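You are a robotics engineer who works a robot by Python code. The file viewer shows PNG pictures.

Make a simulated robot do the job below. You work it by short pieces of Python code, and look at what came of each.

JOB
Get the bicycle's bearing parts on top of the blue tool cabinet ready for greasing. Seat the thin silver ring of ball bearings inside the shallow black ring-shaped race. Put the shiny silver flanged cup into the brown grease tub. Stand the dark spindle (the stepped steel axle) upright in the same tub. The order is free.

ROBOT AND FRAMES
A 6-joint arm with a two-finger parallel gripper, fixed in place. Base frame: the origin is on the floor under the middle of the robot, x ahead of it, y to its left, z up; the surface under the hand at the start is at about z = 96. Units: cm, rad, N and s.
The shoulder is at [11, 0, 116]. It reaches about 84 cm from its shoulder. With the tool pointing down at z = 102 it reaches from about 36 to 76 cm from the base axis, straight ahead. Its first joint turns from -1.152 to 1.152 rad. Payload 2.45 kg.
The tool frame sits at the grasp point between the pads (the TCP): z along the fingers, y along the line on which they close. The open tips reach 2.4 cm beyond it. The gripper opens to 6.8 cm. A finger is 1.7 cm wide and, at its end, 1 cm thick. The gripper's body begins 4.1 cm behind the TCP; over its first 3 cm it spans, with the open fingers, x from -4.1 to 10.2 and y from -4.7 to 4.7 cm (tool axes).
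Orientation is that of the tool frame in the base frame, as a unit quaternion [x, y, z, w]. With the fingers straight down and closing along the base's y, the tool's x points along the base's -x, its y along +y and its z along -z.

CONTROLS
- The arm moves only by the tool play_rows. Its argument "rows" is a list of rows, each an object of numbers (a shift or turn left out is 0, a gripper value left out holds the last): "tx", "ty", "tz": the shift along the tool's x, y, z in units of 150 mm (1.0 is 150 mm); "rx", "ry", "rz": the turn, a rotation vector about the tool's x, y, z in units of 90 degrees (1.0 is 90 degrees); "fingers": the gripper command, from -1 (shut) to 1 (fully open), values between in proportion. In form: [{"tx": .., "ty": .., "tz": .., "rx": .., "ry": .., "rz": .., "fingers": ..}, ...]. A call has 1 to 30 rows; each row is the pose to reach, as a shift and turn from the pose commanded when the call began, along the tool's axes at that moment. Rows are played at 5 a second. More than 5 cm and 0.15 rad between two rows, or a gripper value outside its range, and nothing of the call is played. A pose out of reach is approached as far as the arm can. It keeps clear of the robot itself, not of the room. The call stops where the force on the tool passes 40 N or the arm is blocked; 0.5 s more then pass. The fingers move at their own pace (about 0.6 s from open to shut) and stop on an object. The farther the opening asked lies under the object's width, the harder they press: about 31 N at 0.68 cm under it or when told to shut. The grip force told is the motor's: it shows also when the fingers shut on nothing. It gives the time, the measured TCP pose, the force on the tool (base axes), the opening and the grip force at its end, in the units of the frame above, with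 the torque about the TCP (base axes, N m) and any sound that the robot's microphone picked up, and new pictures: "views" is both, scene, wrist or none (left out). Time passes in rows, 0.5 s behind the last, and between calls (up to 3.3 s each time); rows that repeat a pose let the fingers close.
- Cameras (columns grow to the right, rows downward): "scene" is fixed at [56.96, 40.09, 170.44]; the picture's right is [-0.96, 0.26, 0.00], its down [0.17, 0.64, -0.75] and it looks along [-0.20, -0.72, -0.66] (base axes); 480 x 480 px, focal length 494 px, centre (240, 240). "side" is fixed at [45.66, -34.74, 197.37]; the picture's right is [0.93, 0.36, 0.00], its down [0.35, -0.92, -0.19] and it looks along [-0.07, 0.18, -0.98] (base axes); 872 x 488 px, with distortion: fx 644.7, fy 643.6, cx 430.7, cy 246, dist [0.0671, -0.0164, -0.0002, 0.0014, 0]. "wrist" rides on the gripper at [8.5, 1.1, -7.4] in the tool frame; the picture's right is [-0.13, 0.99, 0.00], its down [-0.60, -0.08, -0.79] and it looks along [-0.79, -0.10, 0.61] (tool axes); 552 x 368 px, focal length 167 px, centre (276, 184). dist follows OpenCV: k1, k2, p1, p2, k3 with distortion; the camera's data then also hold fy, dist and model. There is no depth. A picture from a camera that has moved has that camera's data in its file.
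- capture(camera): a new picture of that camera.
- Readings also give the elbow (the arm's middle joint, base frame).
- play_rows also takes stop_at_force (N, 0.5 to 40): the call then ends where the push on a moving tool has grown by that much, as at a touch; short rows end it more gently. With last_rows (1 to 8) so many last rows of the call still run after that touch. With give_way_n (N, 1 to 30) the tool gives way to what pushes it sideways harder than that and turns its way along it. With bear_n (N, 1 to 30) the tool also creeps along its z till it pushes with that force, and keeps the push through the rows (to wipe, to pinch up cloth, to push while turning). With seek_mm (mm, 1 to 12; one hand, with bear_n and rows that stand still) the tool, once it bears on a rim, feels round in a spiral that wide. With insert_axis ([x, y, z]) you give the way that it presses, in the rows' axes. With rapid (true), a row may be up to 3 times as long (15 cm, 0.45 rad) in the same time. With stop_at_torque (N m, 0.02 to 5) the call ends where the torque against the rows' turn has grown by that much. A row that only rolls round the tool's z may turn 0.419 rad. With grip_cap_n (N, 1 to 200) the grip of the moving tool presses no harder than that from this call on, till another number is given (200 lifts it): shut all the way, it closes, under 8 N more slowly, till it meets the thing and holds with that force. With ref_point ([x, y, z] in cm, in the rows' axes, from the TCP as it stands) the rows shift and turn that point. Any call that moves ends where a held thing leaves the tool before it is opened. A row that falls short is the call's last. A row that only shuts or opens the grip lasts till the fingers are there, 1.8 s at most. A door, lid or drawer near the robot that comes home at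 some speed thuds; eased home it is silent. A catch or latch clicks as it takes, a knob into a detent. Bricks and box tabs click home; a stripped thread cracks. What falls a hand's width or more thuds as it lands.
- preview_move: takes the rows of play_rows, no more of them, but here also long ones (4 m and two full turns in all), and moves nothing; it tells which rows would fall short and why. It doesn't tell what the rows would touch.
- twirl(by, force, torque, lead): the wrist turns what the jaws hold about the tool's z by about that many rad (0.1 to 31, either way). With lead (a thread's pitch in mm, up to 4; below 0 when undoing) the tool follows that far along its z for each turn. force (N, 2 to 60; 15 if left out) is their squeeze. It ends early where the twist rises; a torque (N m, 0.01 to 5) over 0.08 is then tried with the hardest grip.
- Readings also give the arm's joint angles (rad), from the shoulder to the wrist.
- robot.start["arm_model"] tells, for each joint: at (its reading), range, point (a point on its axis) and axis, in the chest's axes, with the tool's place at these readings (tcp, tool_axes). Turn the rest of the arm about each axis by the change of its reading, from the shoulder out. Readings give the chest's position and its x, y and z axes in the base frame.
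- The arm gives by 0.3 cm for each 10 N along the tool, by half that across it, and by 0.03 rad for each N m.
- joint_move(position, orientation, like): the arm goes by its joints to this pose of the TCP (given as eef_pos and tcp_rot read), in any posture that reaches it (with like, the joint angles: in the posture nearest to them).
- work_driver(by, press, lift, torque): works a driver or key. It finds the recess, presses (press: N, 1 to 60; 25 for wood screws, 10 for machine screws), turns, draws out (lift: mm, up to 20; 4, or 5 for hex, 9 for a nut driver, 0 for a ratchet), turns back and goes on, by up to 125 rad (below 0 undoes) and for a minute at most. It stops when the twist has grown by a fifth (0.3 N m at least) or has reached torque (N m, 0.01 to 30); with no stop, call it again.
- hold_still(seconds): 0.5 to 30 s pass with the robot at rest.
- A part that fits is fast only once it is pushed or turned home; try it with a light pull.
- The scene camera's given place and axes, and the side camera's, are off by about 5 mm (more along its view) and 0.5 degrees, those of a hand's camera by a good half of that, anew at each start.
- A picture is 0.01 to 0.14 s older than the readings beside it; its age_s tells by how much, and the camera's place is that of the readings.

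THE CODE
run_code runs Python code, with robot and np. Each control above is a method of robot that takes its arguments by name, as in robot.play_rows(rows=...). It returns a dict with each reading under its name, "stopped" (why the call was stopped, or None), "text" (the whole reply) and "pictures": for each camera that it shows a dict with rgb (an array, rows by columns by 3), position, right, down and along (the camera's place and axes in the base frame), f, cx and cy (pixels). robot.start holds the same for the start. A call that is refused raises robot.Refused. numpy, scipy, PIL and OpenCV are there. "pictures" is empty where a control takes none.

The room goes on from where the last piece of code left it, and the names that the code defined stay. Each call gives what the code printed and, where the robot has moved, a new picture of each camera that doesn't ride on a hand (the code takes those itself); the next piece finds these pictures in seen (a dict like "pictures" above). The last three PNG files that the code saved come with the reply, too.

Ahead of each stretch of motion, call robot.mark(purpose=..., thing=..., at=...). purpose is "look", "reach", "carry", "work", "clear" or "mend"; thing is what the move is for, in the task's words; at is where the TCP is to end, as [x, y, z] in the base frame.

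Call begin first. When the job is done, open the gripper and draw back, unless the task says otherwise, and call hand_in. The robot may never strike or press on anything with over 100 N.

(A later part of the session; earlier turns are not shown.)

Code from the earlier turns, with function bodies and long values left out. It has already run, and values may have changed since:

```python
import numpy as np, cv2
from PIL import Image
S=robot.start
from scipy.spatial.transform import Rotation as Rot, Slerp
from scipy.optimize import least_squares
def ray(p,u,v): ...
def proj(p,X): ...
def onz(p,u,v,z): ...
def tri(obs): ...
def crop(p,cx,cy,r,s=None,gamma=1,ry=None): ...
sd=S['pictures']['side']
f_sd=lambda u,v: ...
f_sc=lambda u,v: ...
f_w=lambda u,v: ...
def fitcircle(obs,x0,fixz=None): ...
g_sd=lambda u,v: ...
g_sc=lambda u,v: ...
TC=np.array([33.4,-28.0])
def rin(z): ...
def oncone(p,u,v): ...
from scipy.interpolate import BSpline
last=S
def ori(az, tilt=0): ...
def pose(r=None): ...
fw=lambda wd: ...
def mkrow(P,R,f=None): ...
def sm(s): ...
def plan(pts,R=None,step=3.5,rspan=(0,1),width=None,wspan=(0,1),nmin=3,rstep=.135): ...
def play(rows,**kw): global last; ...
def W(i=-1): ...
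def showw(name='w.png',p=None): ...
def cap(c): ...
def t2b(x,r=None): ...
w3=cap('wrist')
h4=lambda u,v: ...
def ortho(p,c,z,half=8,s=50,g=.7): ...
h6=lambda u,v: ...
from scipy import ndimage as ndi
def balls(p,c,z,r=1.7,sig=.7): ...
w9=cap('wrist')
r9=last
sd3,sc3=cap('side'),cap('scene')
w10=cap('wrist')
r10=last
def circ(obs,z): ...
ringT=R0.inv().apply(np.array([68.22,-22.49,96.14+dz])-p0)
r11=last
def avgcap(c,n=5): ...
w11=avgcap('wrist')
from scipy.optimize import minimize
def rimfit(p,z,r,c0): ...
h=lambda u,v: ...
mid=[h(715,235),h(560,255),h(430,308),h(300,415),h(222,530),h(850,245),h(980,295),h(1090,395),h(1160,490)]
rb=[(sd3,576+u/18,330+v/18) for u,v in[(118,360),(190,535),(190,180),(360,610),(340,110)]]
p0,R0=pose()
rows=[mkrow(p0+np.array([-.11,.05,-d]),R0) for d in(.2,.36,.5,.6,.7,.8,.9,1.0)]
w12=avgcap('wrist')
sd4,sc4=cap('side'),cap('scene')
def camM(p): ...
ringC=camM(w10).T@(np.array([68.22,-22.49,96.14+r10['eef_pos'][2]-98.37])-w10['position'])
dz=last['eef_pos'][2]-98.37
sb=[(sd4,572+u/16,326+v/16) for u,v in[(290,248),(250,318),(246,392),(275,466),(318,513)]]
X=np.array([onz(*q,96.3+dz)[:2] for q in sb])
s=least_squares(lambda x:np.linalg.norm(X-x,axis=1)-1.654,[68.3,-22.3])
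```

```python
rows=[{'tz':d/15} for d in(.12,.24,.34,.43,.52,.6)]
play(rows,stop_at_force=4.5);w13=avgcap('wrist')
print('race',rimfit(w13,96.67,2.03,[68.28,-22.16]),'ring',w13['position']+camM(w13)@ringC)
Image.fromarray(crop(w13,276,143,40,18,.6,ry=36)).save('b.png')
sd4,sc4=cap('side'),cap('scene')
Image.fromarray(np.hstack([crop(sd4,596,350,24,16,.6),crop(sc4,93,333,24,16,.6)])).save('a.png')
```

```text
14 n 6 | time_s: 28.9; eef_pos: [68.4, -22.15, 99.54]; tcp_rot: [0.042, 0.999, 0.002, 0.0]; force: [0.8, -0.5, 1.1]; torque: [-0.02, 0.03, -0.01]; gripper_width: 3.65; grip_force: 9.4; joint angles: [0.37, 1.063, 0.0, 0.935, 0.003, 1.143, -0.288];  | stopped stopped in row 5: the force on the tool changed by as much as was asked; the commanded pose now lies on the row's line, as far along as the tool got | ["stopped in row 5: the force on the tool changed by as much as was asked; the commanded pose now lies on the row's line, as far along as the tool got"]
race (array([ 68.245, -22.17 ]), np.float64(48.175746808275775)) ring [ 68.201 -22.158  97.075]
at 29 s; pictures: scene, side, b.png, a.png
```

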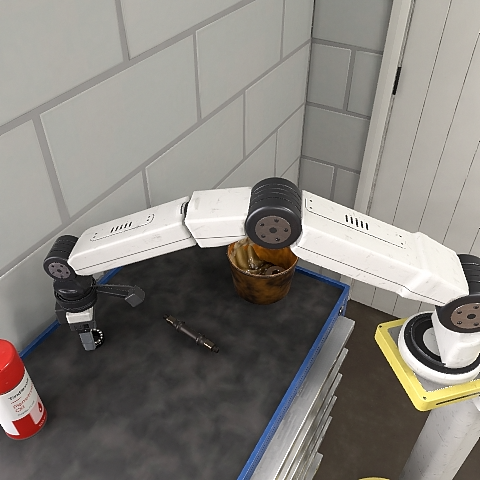

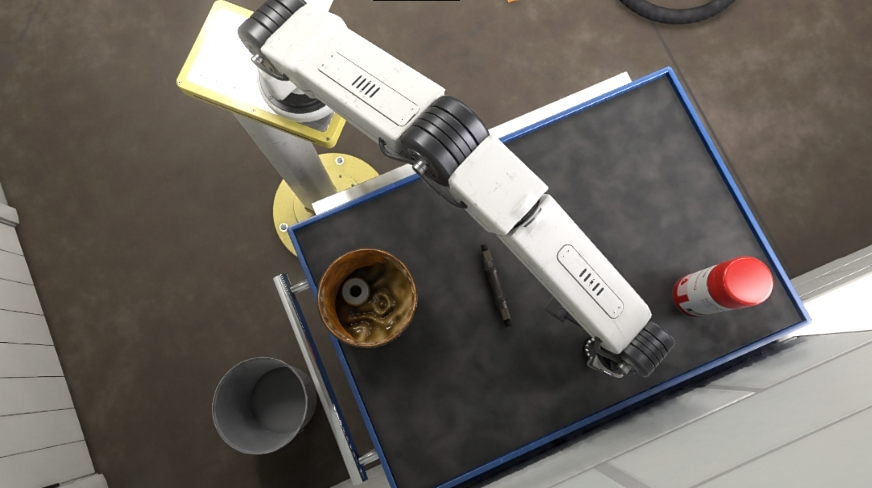

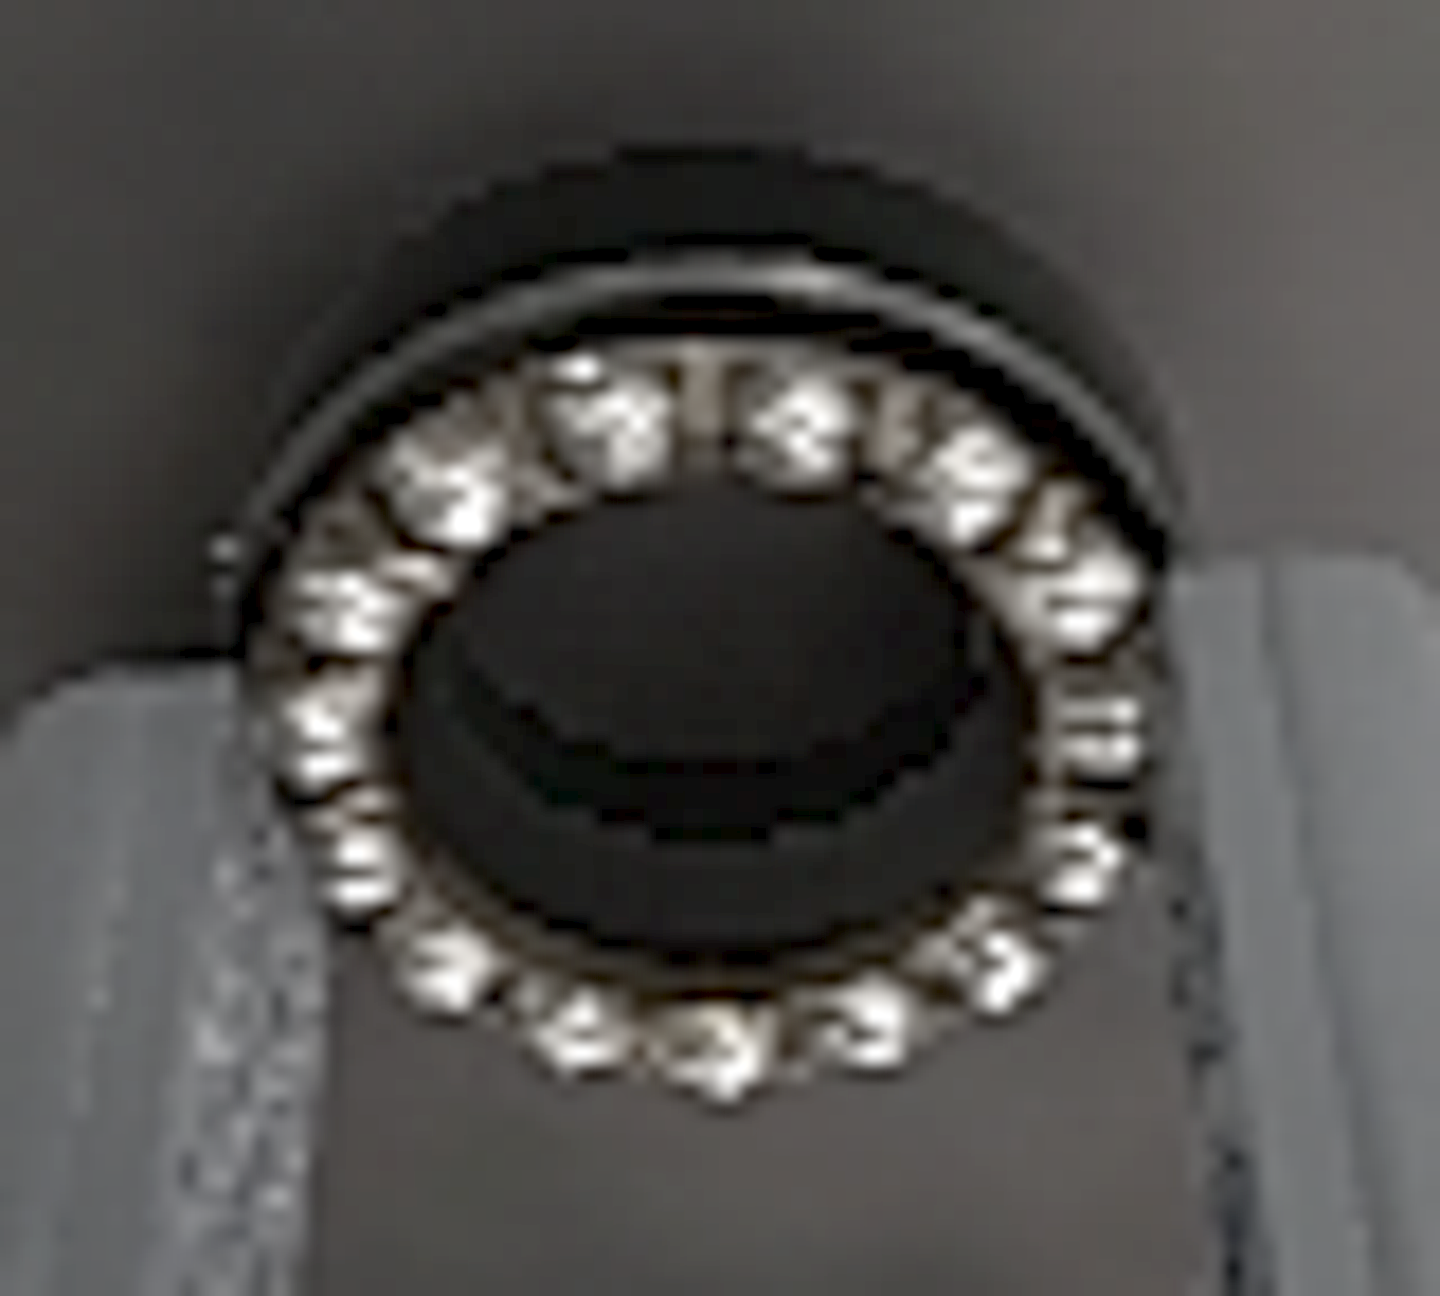

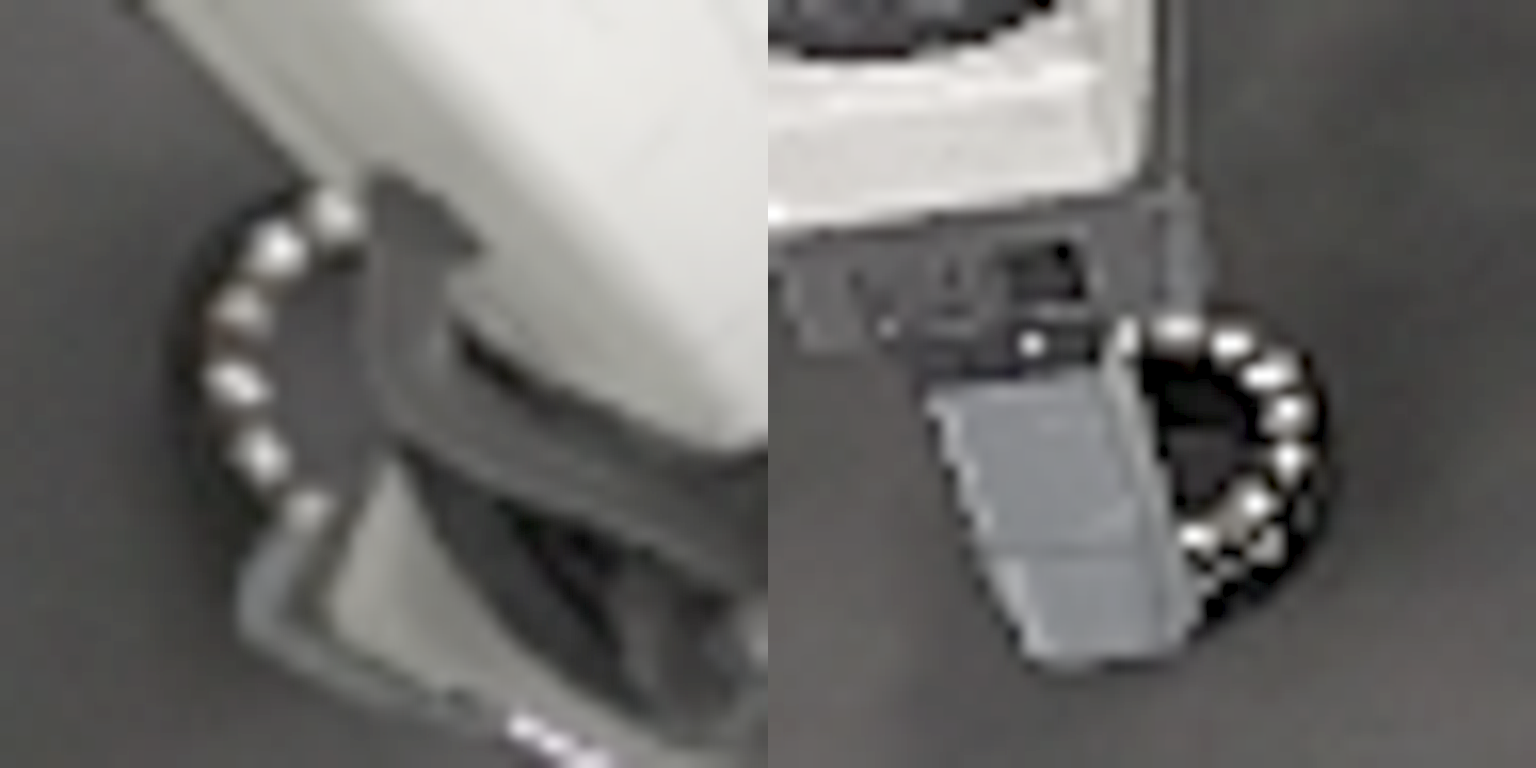

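```python
robot.mark(purpose='clear',thing='thin silver ring of ball bearings',at=[68.4,-22.2,103])
play([{'fingers':fw(4.3)}]);w14=avgcap('wrist')
Image.fromarray(crop(w14,276,143,40,18,.6,ry=36)).save('b.png')
sd4,sc4=cap('side'),cap('scene')
Image.fromarray(np.hstack([crop(sd4,596,350,24,16,.6),crop(sc4,93,333,24,16,.6)])).save('a.png')
```

```text
15 n 1 | time_s: 29.4; eef_pos: [68.4, -22.15, 99.53]; tcp_rot: [0.042, 0.999, 0.001, 0.0]; force: [-0.2, 0.6, 0.1]; mean force: [-0.31, -0.11, -0.05]; torque: [-0.01, 0.01, 0.01]; gripper_width: 4.25; grip_force: 0.3; joint angles: [0.37, 1.063, 0.0, 0.937, 0.003, 1.143, -0.288];  | stopped None | []
at 29 s; pictures: scene, side, b.png, a.png
```

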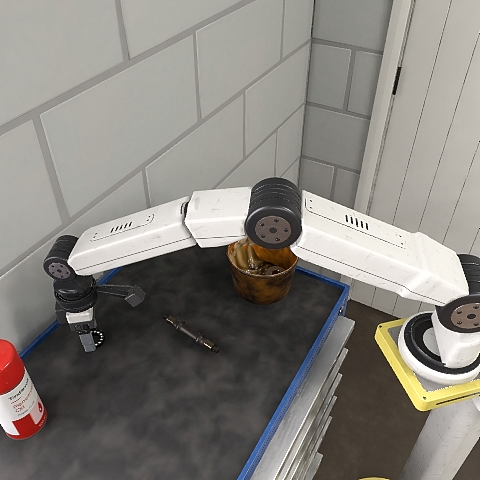

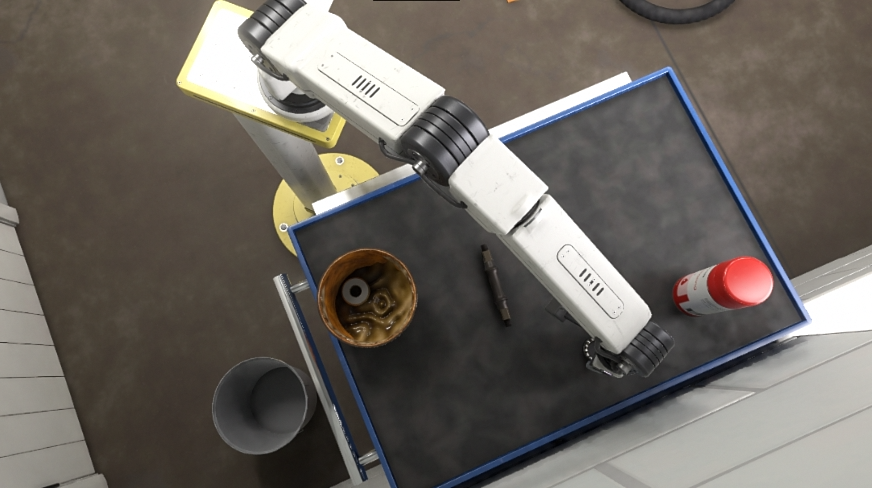

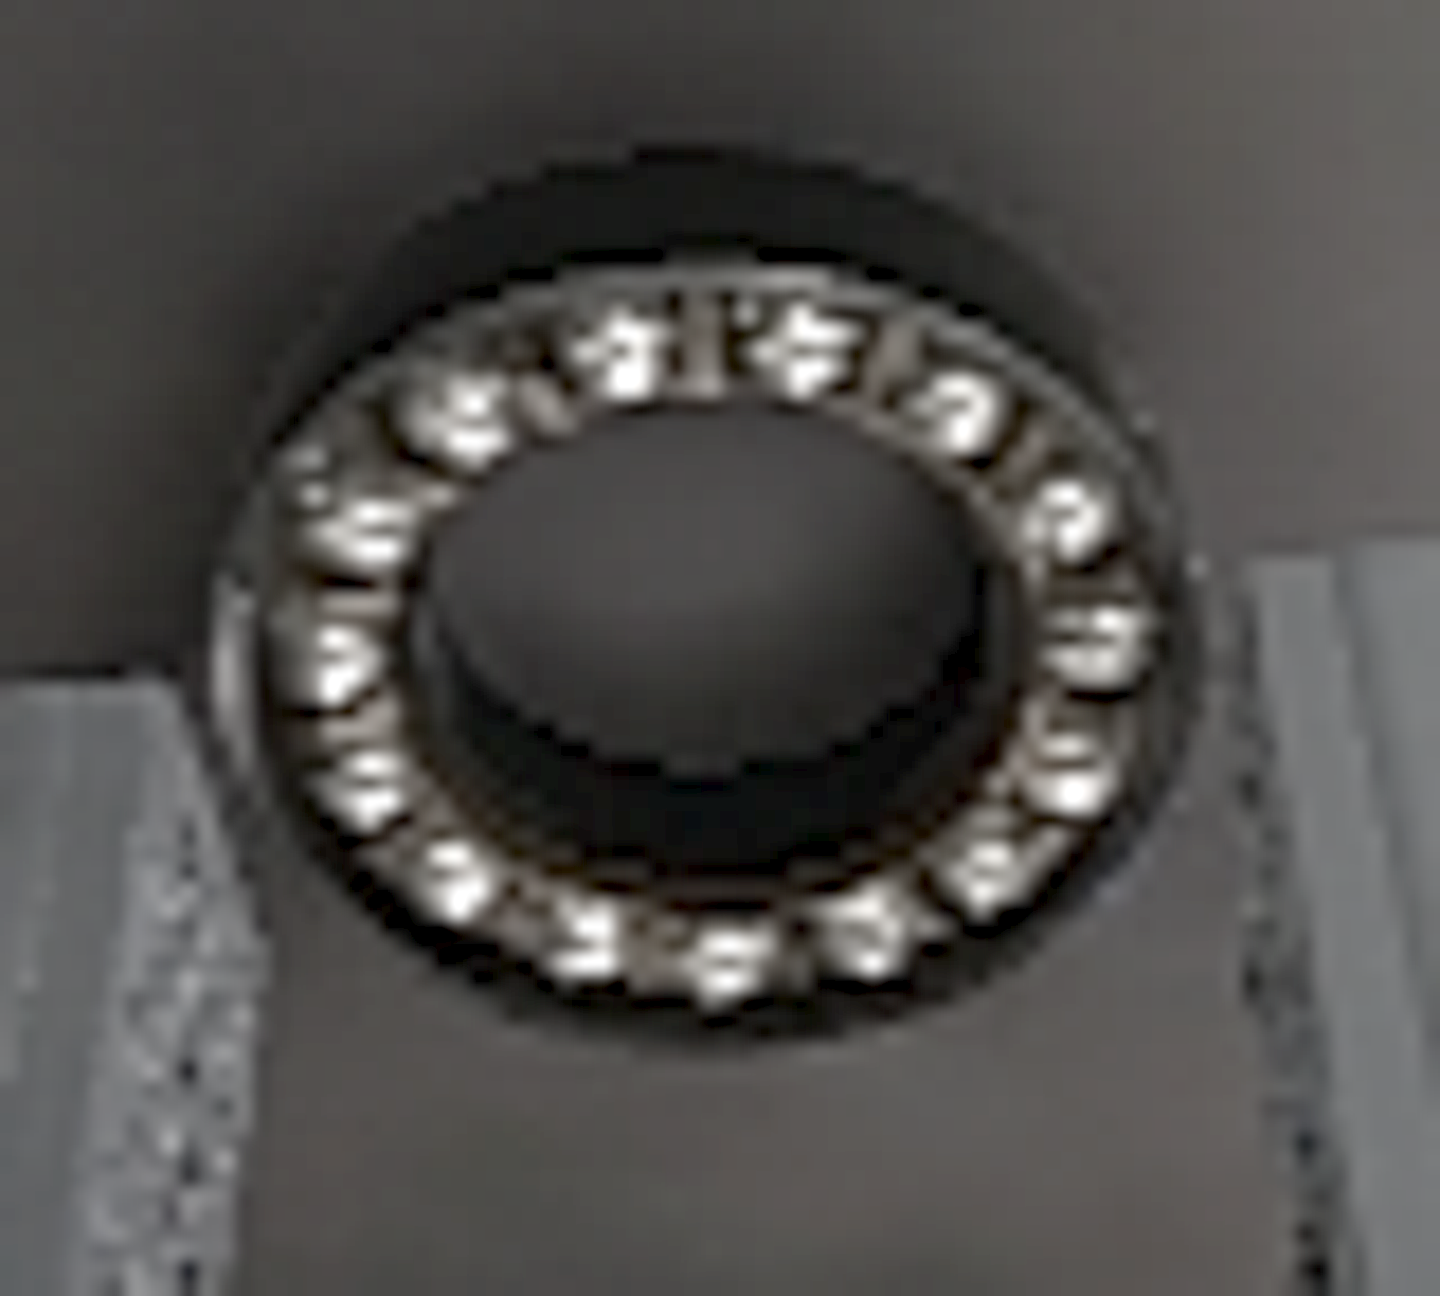

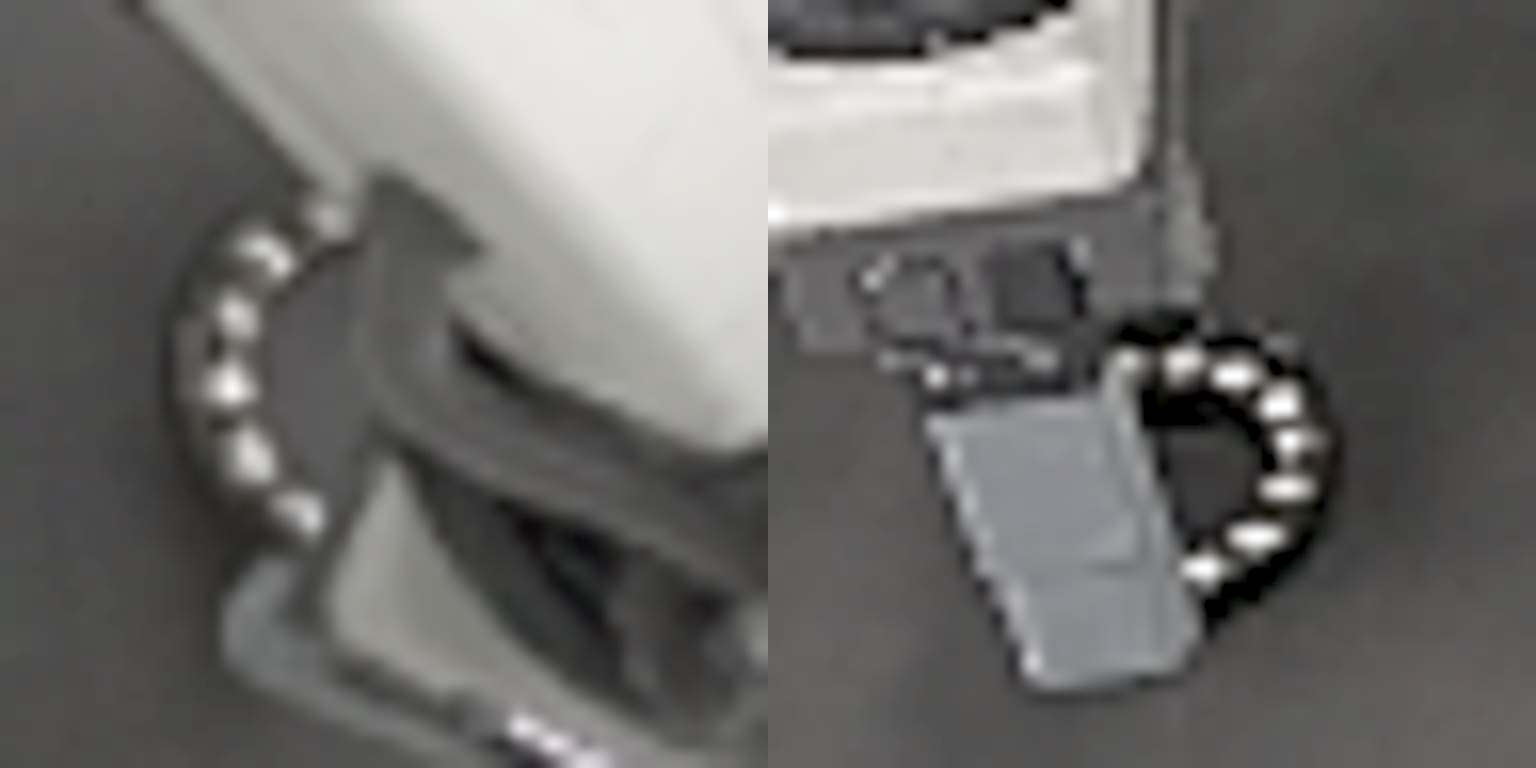

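```python
AM=S['arm_model'];CH=np.array(S['chest position'])
def fk(q):
    R=np.eye(3);t=np.zeros(3);pts=[]
    for i in range(7):
        p=np.array(AM['point'][i]);a=np.array(AM['axis'][i]);pts.append(R@p+t+CH)
        if np.linalg.norm(a)<.5:continue
        Ri=Rot.from_rotvec(a/np.linalg.norm(a)*(q[i]-AM['at'][i])).as_matrix()
        t=t+R@(p-Ri@p);R=R@Ri
    return R@np.array(AM['tcp'])+t+CH,Rot.from_matrix(R@np.array(AM['tool_axes']).T),pts
def ik(P,R,q0):
    idx=[0,1,3,4,5,6]
    def f(x):
        q=np.zeros(7);q[idx]=x;p,r,_=fk(q);return np.r_[p-P,20*(r.inv()*R).as_rotvec()]
    s=least_squares(f,np.array(q0)[idx]);q=np.zeros(7);q[idx]=s.x;return q,np.abs(s.fun).max()
walld=lambda X:(np.array(X)[...,:2]-[69.3,-37.4])@np.array([-.704,.71])
sd5=avgcap('side')
c_sd=lambda u,v:(sd,448+u/8,238+v/8)
for n,uv,z in[('end1',(287,50),97),('sq1a',(302,102),97.6),('sq1b',(322,188),97.6),('col1',(345,257),97),('col2',(425,497),97),('sq2b',(447,565),97.6),('sq2a',(470,655),97.6),('end2',(483,708),97)]:print(n,onz(*c_sd(*uv),z))
print('w3 sq1 top',[onz(w3,u/3,v/3,97.63) for u,v in[(203,316),(279,351),(280,409),(208,383)]])
print('w3 sq2 top',[onz(w3,u/3,v/3,97.63) for u,v in[(241,592),(288,603)]])
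Image.fromarray(np.hstack([ortho(sd5,[50.4,-18.6],97.2,g=.6),ortho(w3,[50.4,-18.6],97.2,g=.6)])).save('a.png')
E1=np.array([46.40,-13.30,97.0]);E2=np.array([54.3,-23.95,97.0]);ax=(E1-E2)/np.linalg.norm(E1-E2);azs=np.degrees(np.arctan2(ax[1],ax[0]));print(azs,np.linalg.norm(E1-E2))
for al in(35,40,45):
    R=ori(azs,al);G=E2+ax*1.9;T=G-R.apply([0,0,1.95])
    q,e=ik(T,R,last['joint angles']);print(al,T,q,e.round(3),'wall',walld(fk(q)[2][5]))
    for pa in(127,100,70,45):
        R2=ori(pa,al-90);T2=np.array([34.9,-27.8,96.5+11.4])-R2.apply([0,0,1.95]);q2,e=ik(T2,R2,[.6,.2,0,2.1,.8,.7,0]);print('   ',pa,T2,q2,e.round(3))
```

```text
end1 [ 46.383 -13.133  97.   ]
sq1a [ 47.013 -14.137  97.6  ]
sq1b [ 47.969 -15.611  97.6  ]
col1 [ 48.876 -16.629  97.   ]
col2 [ 51.944 -20.522  97.   ]
sq2b [ 52.747 -21.694  97.6  ]
sq2a [ 53.743 -23.166  97.6  ]
end2 [ 54.367 -23.968  97.   ]
w3 sq1 top [array([ 46.643, -14.37 ,  97.63 ]), array([ 47.434, -13.792,  97.63 ]), array([ 48.425, -15.103,  97.63 ]), array([ 47.655, -15.81 ,  97.63 ])]
w3 sq2 top [array([ 53.427, -23.341,  97.63 ]), array([ 54.246, -22.613,  97.63 ])]
126.56743404784328 13.260184764926919
35 [ 53.834 -23.322  98.597] [0.571 1.015 0.    1.163 0.204 1.544 0.295] 0.0 wall 10.834168247994281
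    127 [ 33.939 -26.524 109.018] [ 0.806 -0.04   0.     2.677  0.221 -0.461 -0.13 ] 0.0
    100 [ 34.623 -26.227 109.018] [ 0.512  0.06   0.     2.559  1.317 -0.713 -0.63 ] 0.0
    70 [ 35.446 -26.299 109.018] [ 0.405  0.249  0.     2.3    1.903 -1.046 -0.701] 0.0
    45 [ 36.029 -26.671 109.018] [ 0.434  0.407  0.     2.053 -0.925  1.3    2.48 ] 0.0
40 [ 53.915 -23.431  98.494] [0.579 1.078 0.    1.074 0.225 1.654 0.295] 0.0 wall 9.488334017935314
    127 [ 34.001 -26.607 109.153] [ 0.812 -0.066  0.     2.636  0.288 -0.31  -0.202] 0.0
    100 [ 34.641 -26.329 109.153] [ 0.545  0.029  0.     2.531  1.453 -0.619 -0.793] 0.0
    70 [ 35.411 -26.396 109.153] [ 0.438  0.213  0.     2.292 -1.165  0.98   2.347] 0.0
    45 [ 35.956 -26.744 109.153] [ 0.46   0.367  0.     2.061 -0.875  1.239  2.426] 0.0
45 [ 53.99  -23.531  98.379] [0.586 1.144 0.    0.981 0.247 1.765 0.298] 0.0 wall 8.237644100577398
    127 [ 34.07  -26.699 109.279] [ 0.817 -0.078  0.     2.591  0.464 -0.171 -0.382] 0.0
    100 [ 34.661 -26.442 109.279] [ 0.578  0.008  0.     2.497  1.631 -0.543 -0.995] 0.0
    70 [ 35.372 -26.504 109.279] [ 0.474  0.181  0.     2.281 -1.079  0.921  2.242] 0.0
    45 [ 35.875 -26.825 109.279] [ 0.488  0.33   0.     2.068 -0.82   1.181  2.366] 0.0
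at 29 s; pictures: a.png
```

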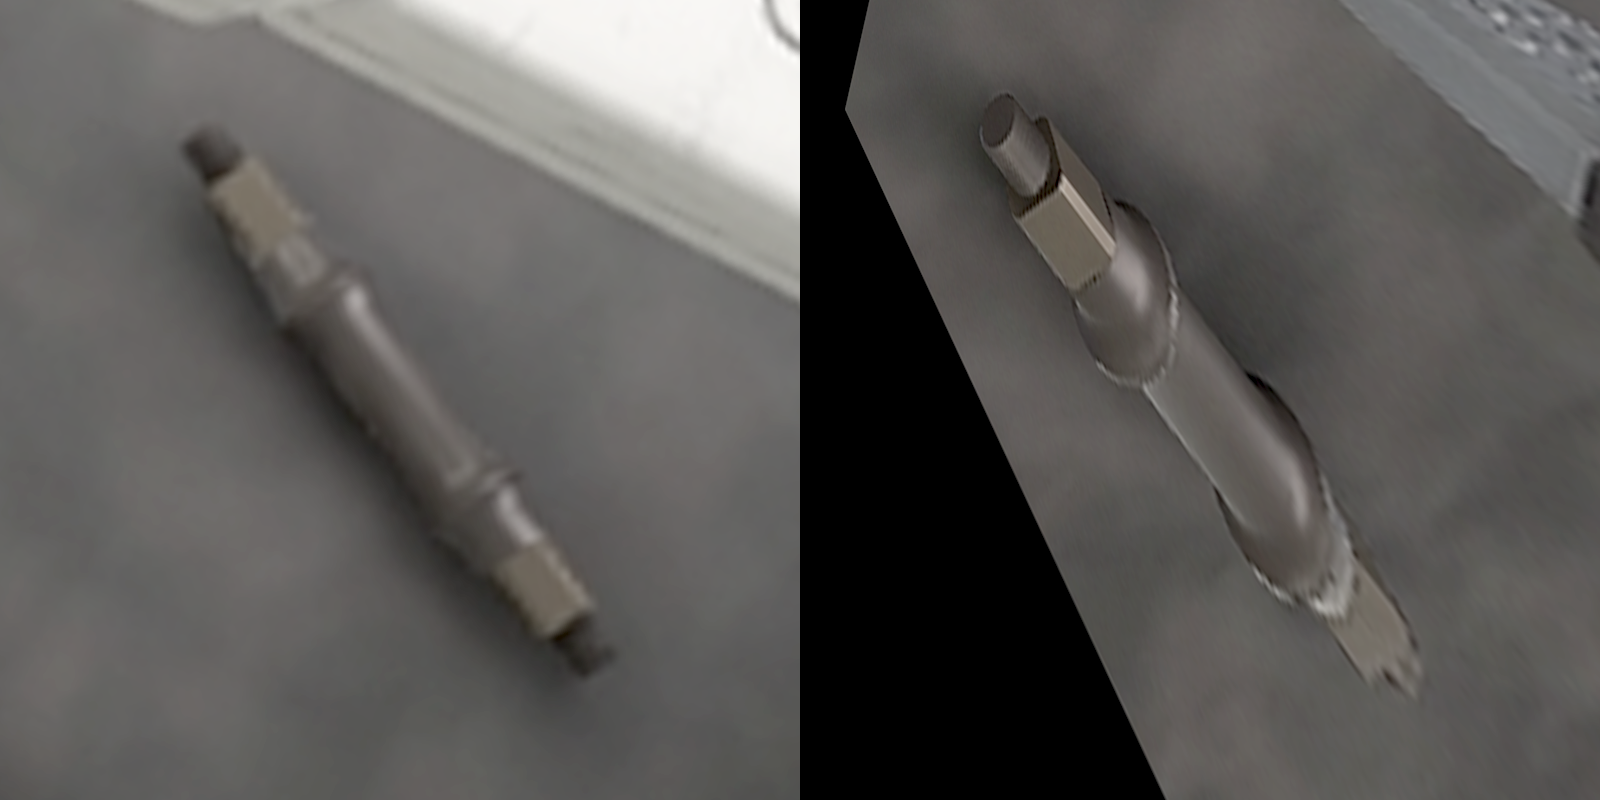

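```python
E1=np.array([46.42,-13.25,97.0]);E2=np.array([54.40,-23.88,97.0]);ax=(E1-E2)/np.linalg.norm(E1-E2);azs=np.degrees(np.arctan2(ax[1],ax[0]))
Rg=ori(azs,40);G=E2+ax*1.9;Tg=G-Rg.apply([0,0,2.0]);print(azs,Tg)
p0,R0=pose()
rows,P,Rs=plan([p0+[0,0,5],Tg+[1.5,-.5,7],Tg+[0,0,2.6]],Rg,step=3,rspan=(.15,.95),width=3.4,wspan=(.2,.25))
q=last['joint angles'];mind=99
for p,R in zip(P,Rs):
    q,e=ik(p,R,q);d=walld(fk(q)[2][5]);mind=min(mind,d);print(p,q,d.round(1))
pv=robot.preview_move(rows=rows)['text'];print(pv)
if mind>8.3 and 'every row' in pv:
    robot.mark(purpose='reach',thing='dark spindle',at=[float(v) for v in Tg])
    play(rows);w15=cap('wrist');showw(p=w15)
    Image.fromarray(ortho(w15,[50.4,-18.6],97.0,half=8,s=80,g=.6)).save('a.png')
```

```text
126.89576092102678 [ 54.031 -23.389  98.532]
[ 68.4  -22.15  99.53] [ 0.368  1.072  0.     0.922  0.002  1.148 -0.285] 11.4
[ 68.395 -22.151  99.799] [ 0.368  1.067  0.     0.922  0.002  1.153 -0.285] 11.4
[ 68.318 -22.161 100.603] [ 0.369  1.052  0.     0.926  0.002  1.164 -0.285] 11.5
[ 67.937 -22.213 101.89 ] [ 0.372  1.019  0.     0.948  0.002  1.175 -0.288] 11.7
[ 66.818 -22.364 103.382] [ 0.384  1.008  0.     0.926  0.013  1.275 -0.229] 11.3
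[ 65.217 -22.58  104.338] [ 0.403  1.003  0.     0.911  0.031  1.38  -0.153] 10.7
[ 63.421 -22.823 104.845] [ 0.426  0.996  0.     0.918  0.053  1.465 -0.079] 10.3
[ 61.565 -23.073 105.058] [ 0.452  0.99   0.     0.935  0.078  1.537 -0.008] 9.9
[ 59.695 -23.301 105.044] [0.48  0.985 0.    0.962 0.106 1.597 0.063] 9.6
[ 57.848 -23.478 104.722] [0.509 0.984 0.    0.995 0.137 1.646 0.134] 9.5
[ 56.139 -23.568 103.949] [0.539 0.991 0.    1.029 0.171 1.682 0.205] 9.3
[ 54.981 -23.546 102.896] [0.561 1.01  0.    1.047 0.203 1.707 0.266] 9.2
[ 54.377 -23.474 101.956] [0.574 1.031 0.    1.053 0.226 1.721 0.309] 9.1
[ 54.107 -23.412 101.342] [0.576 1.032 0.    1.071 0.225 1.703 0.303] 9.4
[ 54.031 -23.389 101.132] [0.576 1.033 0.    1.076 0.224 1.697 0.302] 9.4
every row is in reach
16 n 14 | time_s: 32.5; eef_pos: [54.02, -23.33, 101.1]; tcp_rot: [0.42, 0.84, 0.152, -0.307]; force: [-0.5, -0.5, -0.2]; torque: [-0.05, -0.02, -0.02]; gripper_width: 3.41; grip_force: 0.1; joint angles: [0.578, 1.028, 0.0, 1.086, 0.22, 1.695, 0.3];  | stopped None | []
at 33 s; pictures: scene, side, w.png, a.png
```

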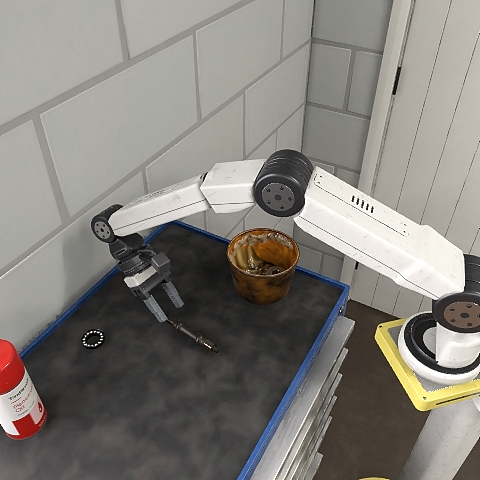

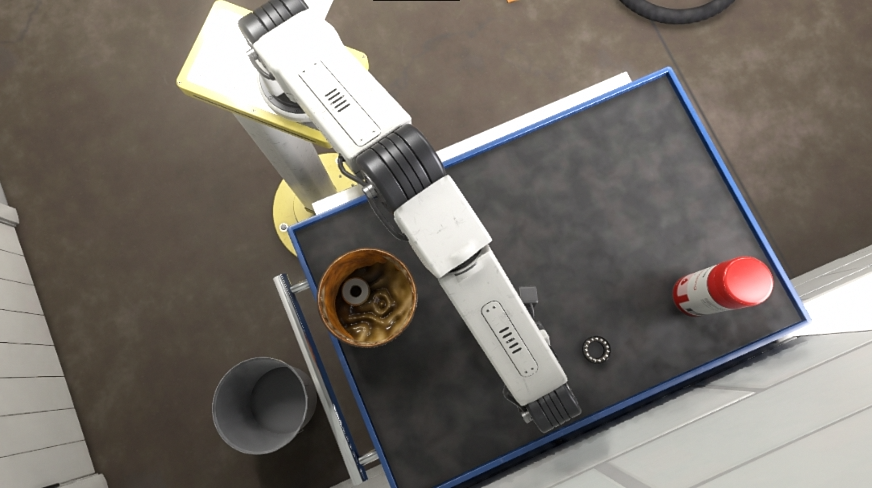

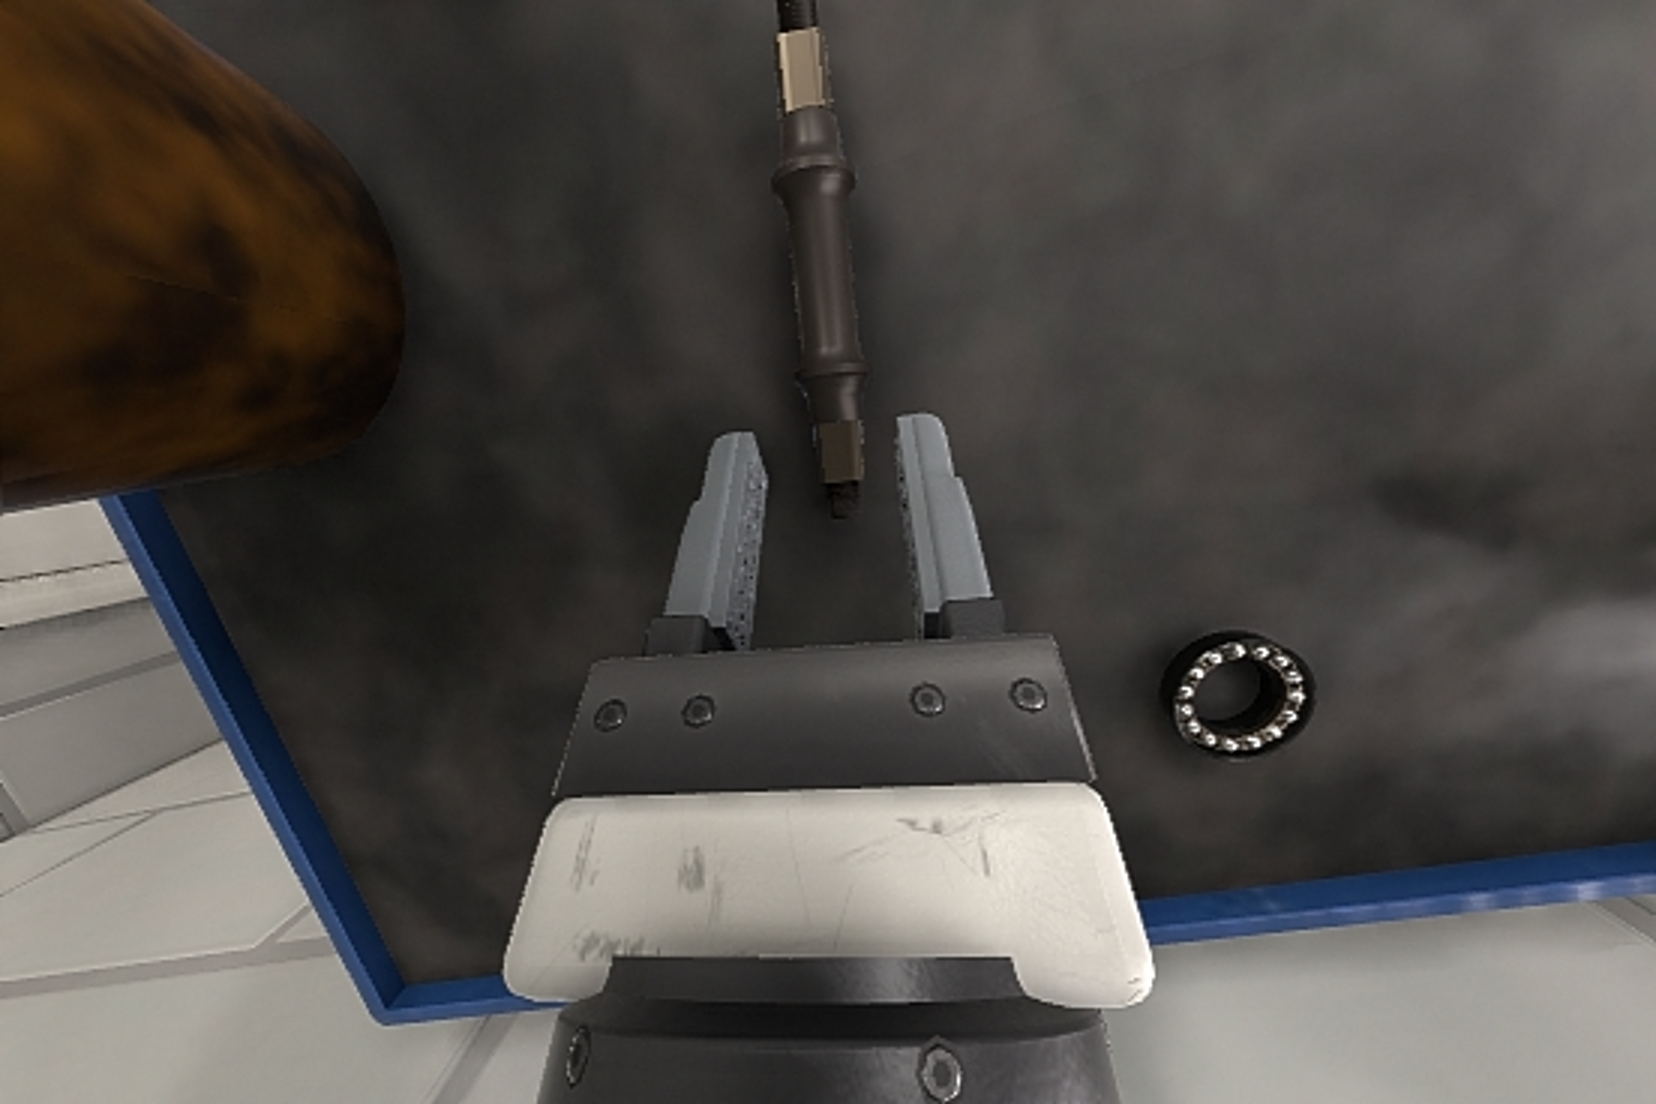

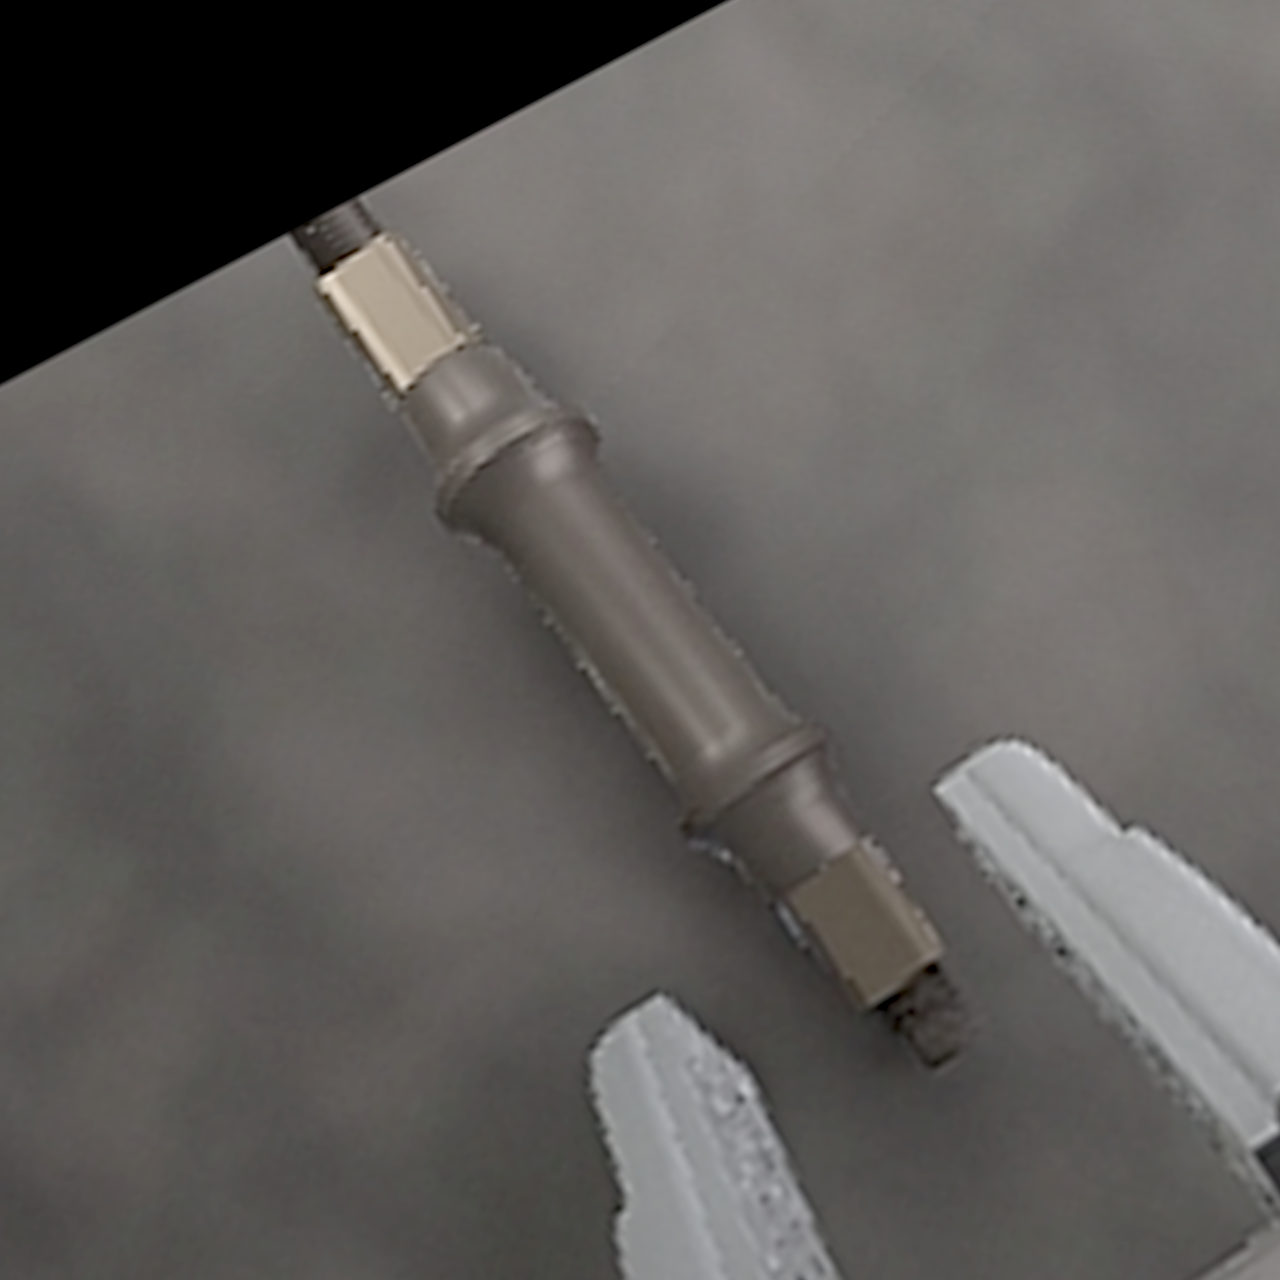

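```python
azs=127.1;Rg=ori(azs,40);G=np.array([53.17,-22.2,97.0]);Tg=G-Rg.apply([0,0,2.0])
robot.mark(purpose='reach',thing='dark spindle',at=[float(v) for v in Tg])
rows,P,Rs=plan([Tg],Rg,step=1.0)
play(rows,grip_cap_n=200);w16=cap('wrist')
print('fk',fk(last['joint angles'])[0],'cam',w16['position']-pose()[1].apply([8.5,1.1,-7.4]))
if abs(last['force'][2])<3 and last['eef_pos'][2]<98.8:
    play([{'fingers':-1}]);w17=cap('wrist');r17=last
    Image.fromarray(np.hstack([crop(w16,276,100,50,6,.6,ry=100),crop(w17,276,100,50,6,.6,ry=100)])).save('a.png')
```

```text
17 n 4 | time_s: 33.6; eef_pos: [53.94, -23.26, 98.68]; tcp_rot: [0.419, 0.841, 0.152, -0.306]; force: [0.2, -1.0, -0.4]; torque: [-0.02, 0.0, 0.0]; gripper_width: 3.41; grip_force: 0.1; joint angles: [0.576, 1.072, 0.0, 1.082, 0.22, 1.655, 0.29];  | stopped None | []
fk [ 53.808 -23.295  98.637] cam [ 53.826 -23.504  98.609]
18 n 1 | time_s: 34.4; eef_pos: [53.95, -23.28, 98.7]; tcp_rot: [0.419, 0.841, 0.151, -0.306]; force: [0.6, 0.4, 1.3]; mean force: [0.25, -0.21, 0.06]; torque: [0.04, -0.01, -0.03]; gripper_width: 1.29; grip_force: 31.3; joint angles: [0.578, 1.072, 0.0, 1.082, 0.22, 1.655, 0.29];  | stopped None | []
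at 34 s; pictures: scene, side, a.png
```

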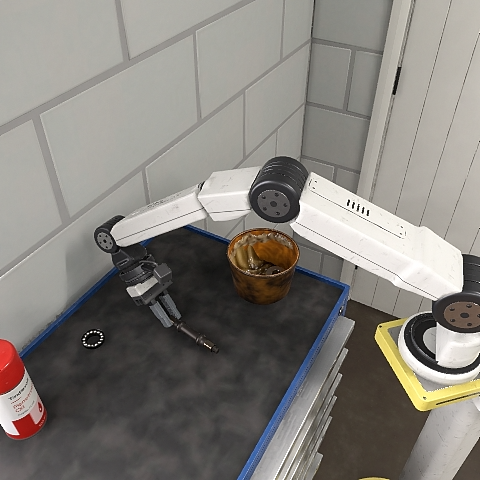

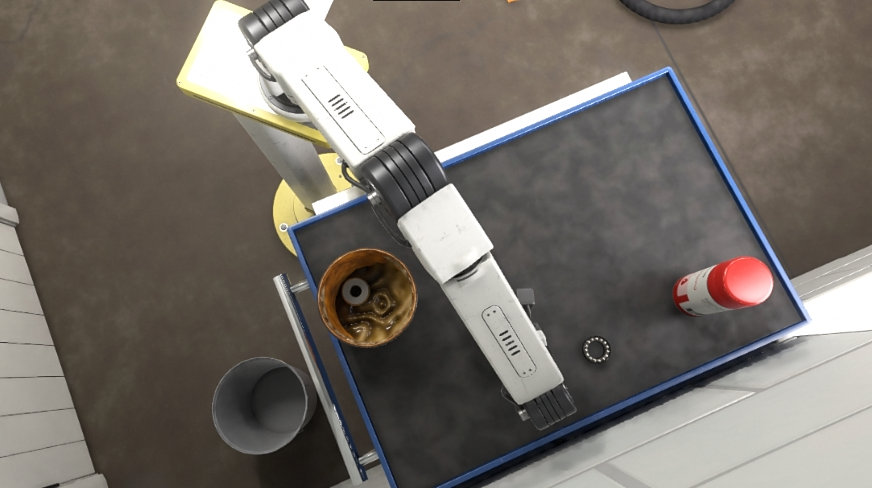

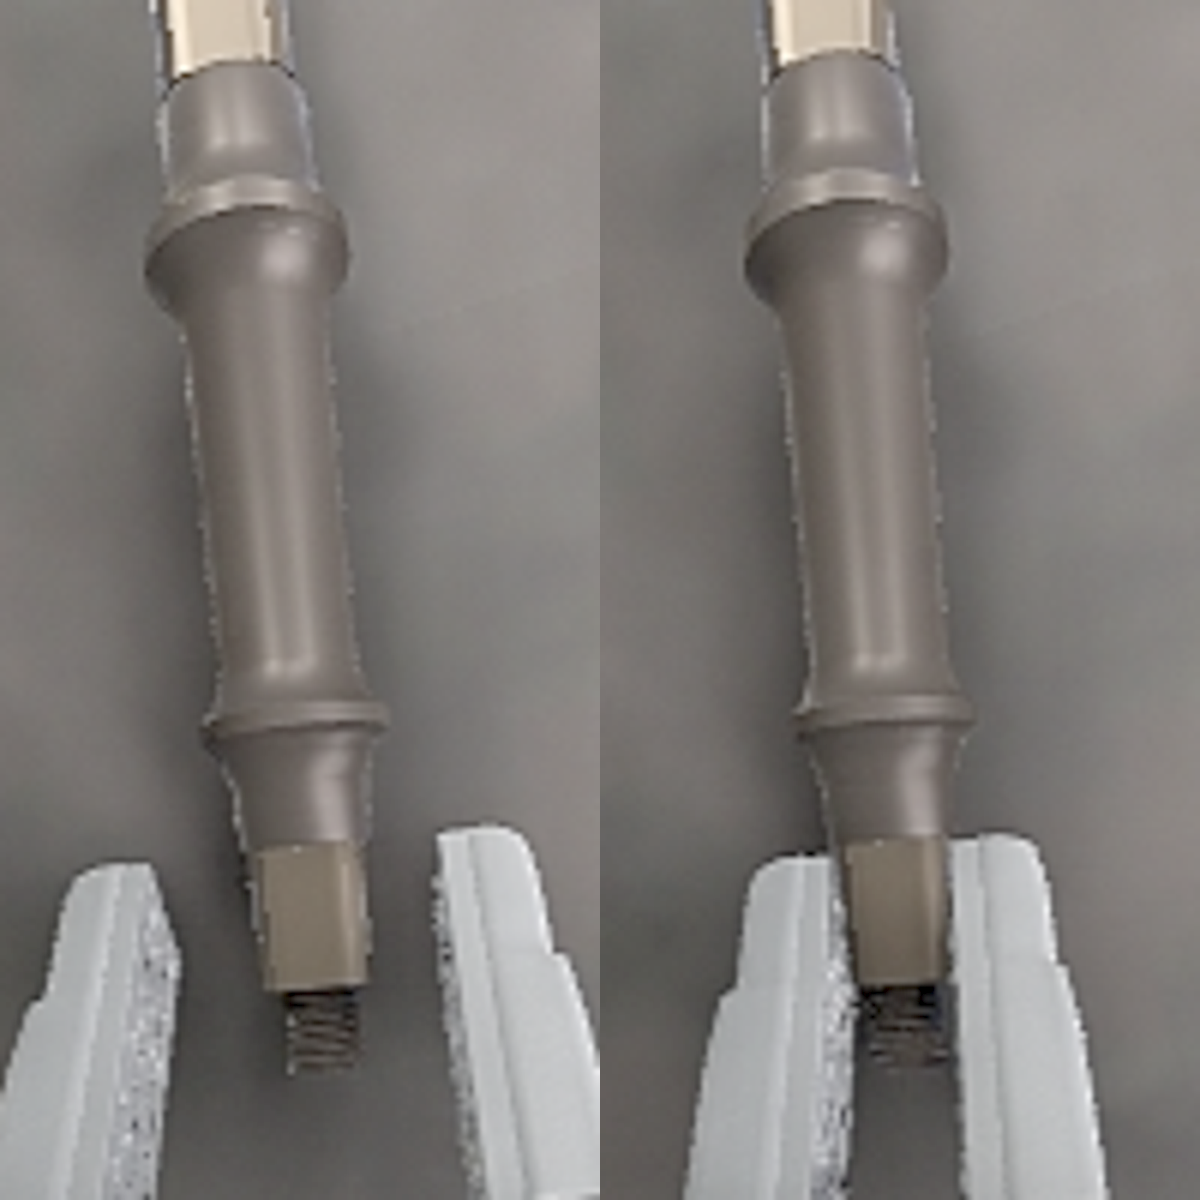

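```python
p0,R0=pose()
pt=np.array([53.87,-23.35,98.65])
aT=np.array([np.cos(np.radians(40)),0,np.sin(np.radians(40))])
tipT=Rg.inv().apply(E1-pt);tipT[1]=0;print(tipT)
D=np.array([34.88,-27.8]);PA=47
Rp=ori(PA,-50);Th=np.r_[D,107.3]-Rp.apply(tipT);print(Th)
n=24;t=np.arange(n+1)/n
v=np.minimum(1,np.minimum((t[1:]-.5/n)/.2,(1-t[1:]+.5/n)/.25));s=np.r_[0,np.cumsum(v)];s/=s[-1]
C=np.array([p0,p0+[-.5,.5,14],Th+[10,3,3],Th])
P=BSpline([0]*4+[1]*4,C,3)(s)
ta=np.clip((s-.04)/.92,0,1);aa=np.clip((s-.08)/.88,0,1)
Rs=[ori(azs+(PA-azs)*a_,40-90*t_) for a_,t_ in zip(aa,ta)]
q=last['joint angles']
for i,(p,R) in enumerate(zip(P,Rs)):
    q,e=ik(p,R,q);tip=p+R.apply(tipT)
    print(p.round(1),q.round(2),'wall',walld(fk(q)[2][5]).round(1),'tip',tip.round(1),'r',np.linalg.norm(tip[:2]-TC).round(1),'dR',(Rs[max(i-1,0)].inv()*R).magnitude().round(3))
rows=[mkrow(p,R) for p,R in zip(P[1:],Rs[1:])]
print(robot.preview_move(rows=rows)['text'])
```

```text
[8.553 0.    9.331]
[ 36.005 -26.593 119.849]
Traceback (most recent call last):
  File "code29", line 17, in <module>
    print(p.round(1),q.round(2),'wall',walld(fk(q)[2][5]).round(1),'tip',tip.round(1),'r',np.linalg.norm(tip[:2]-TC).round(1),'dR',(Rs[max(i-1,0)].inv()*R).magnitude().round(3))
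                                                                                                                                   ^^^^^^^^^^^^^^^^^^^^^^^^^^^^^^^^^^^^^^^^^^
AttributeError: 'float' object has no attribute 'round'
at 34 s; pictures: none, as the robot has not moved
```

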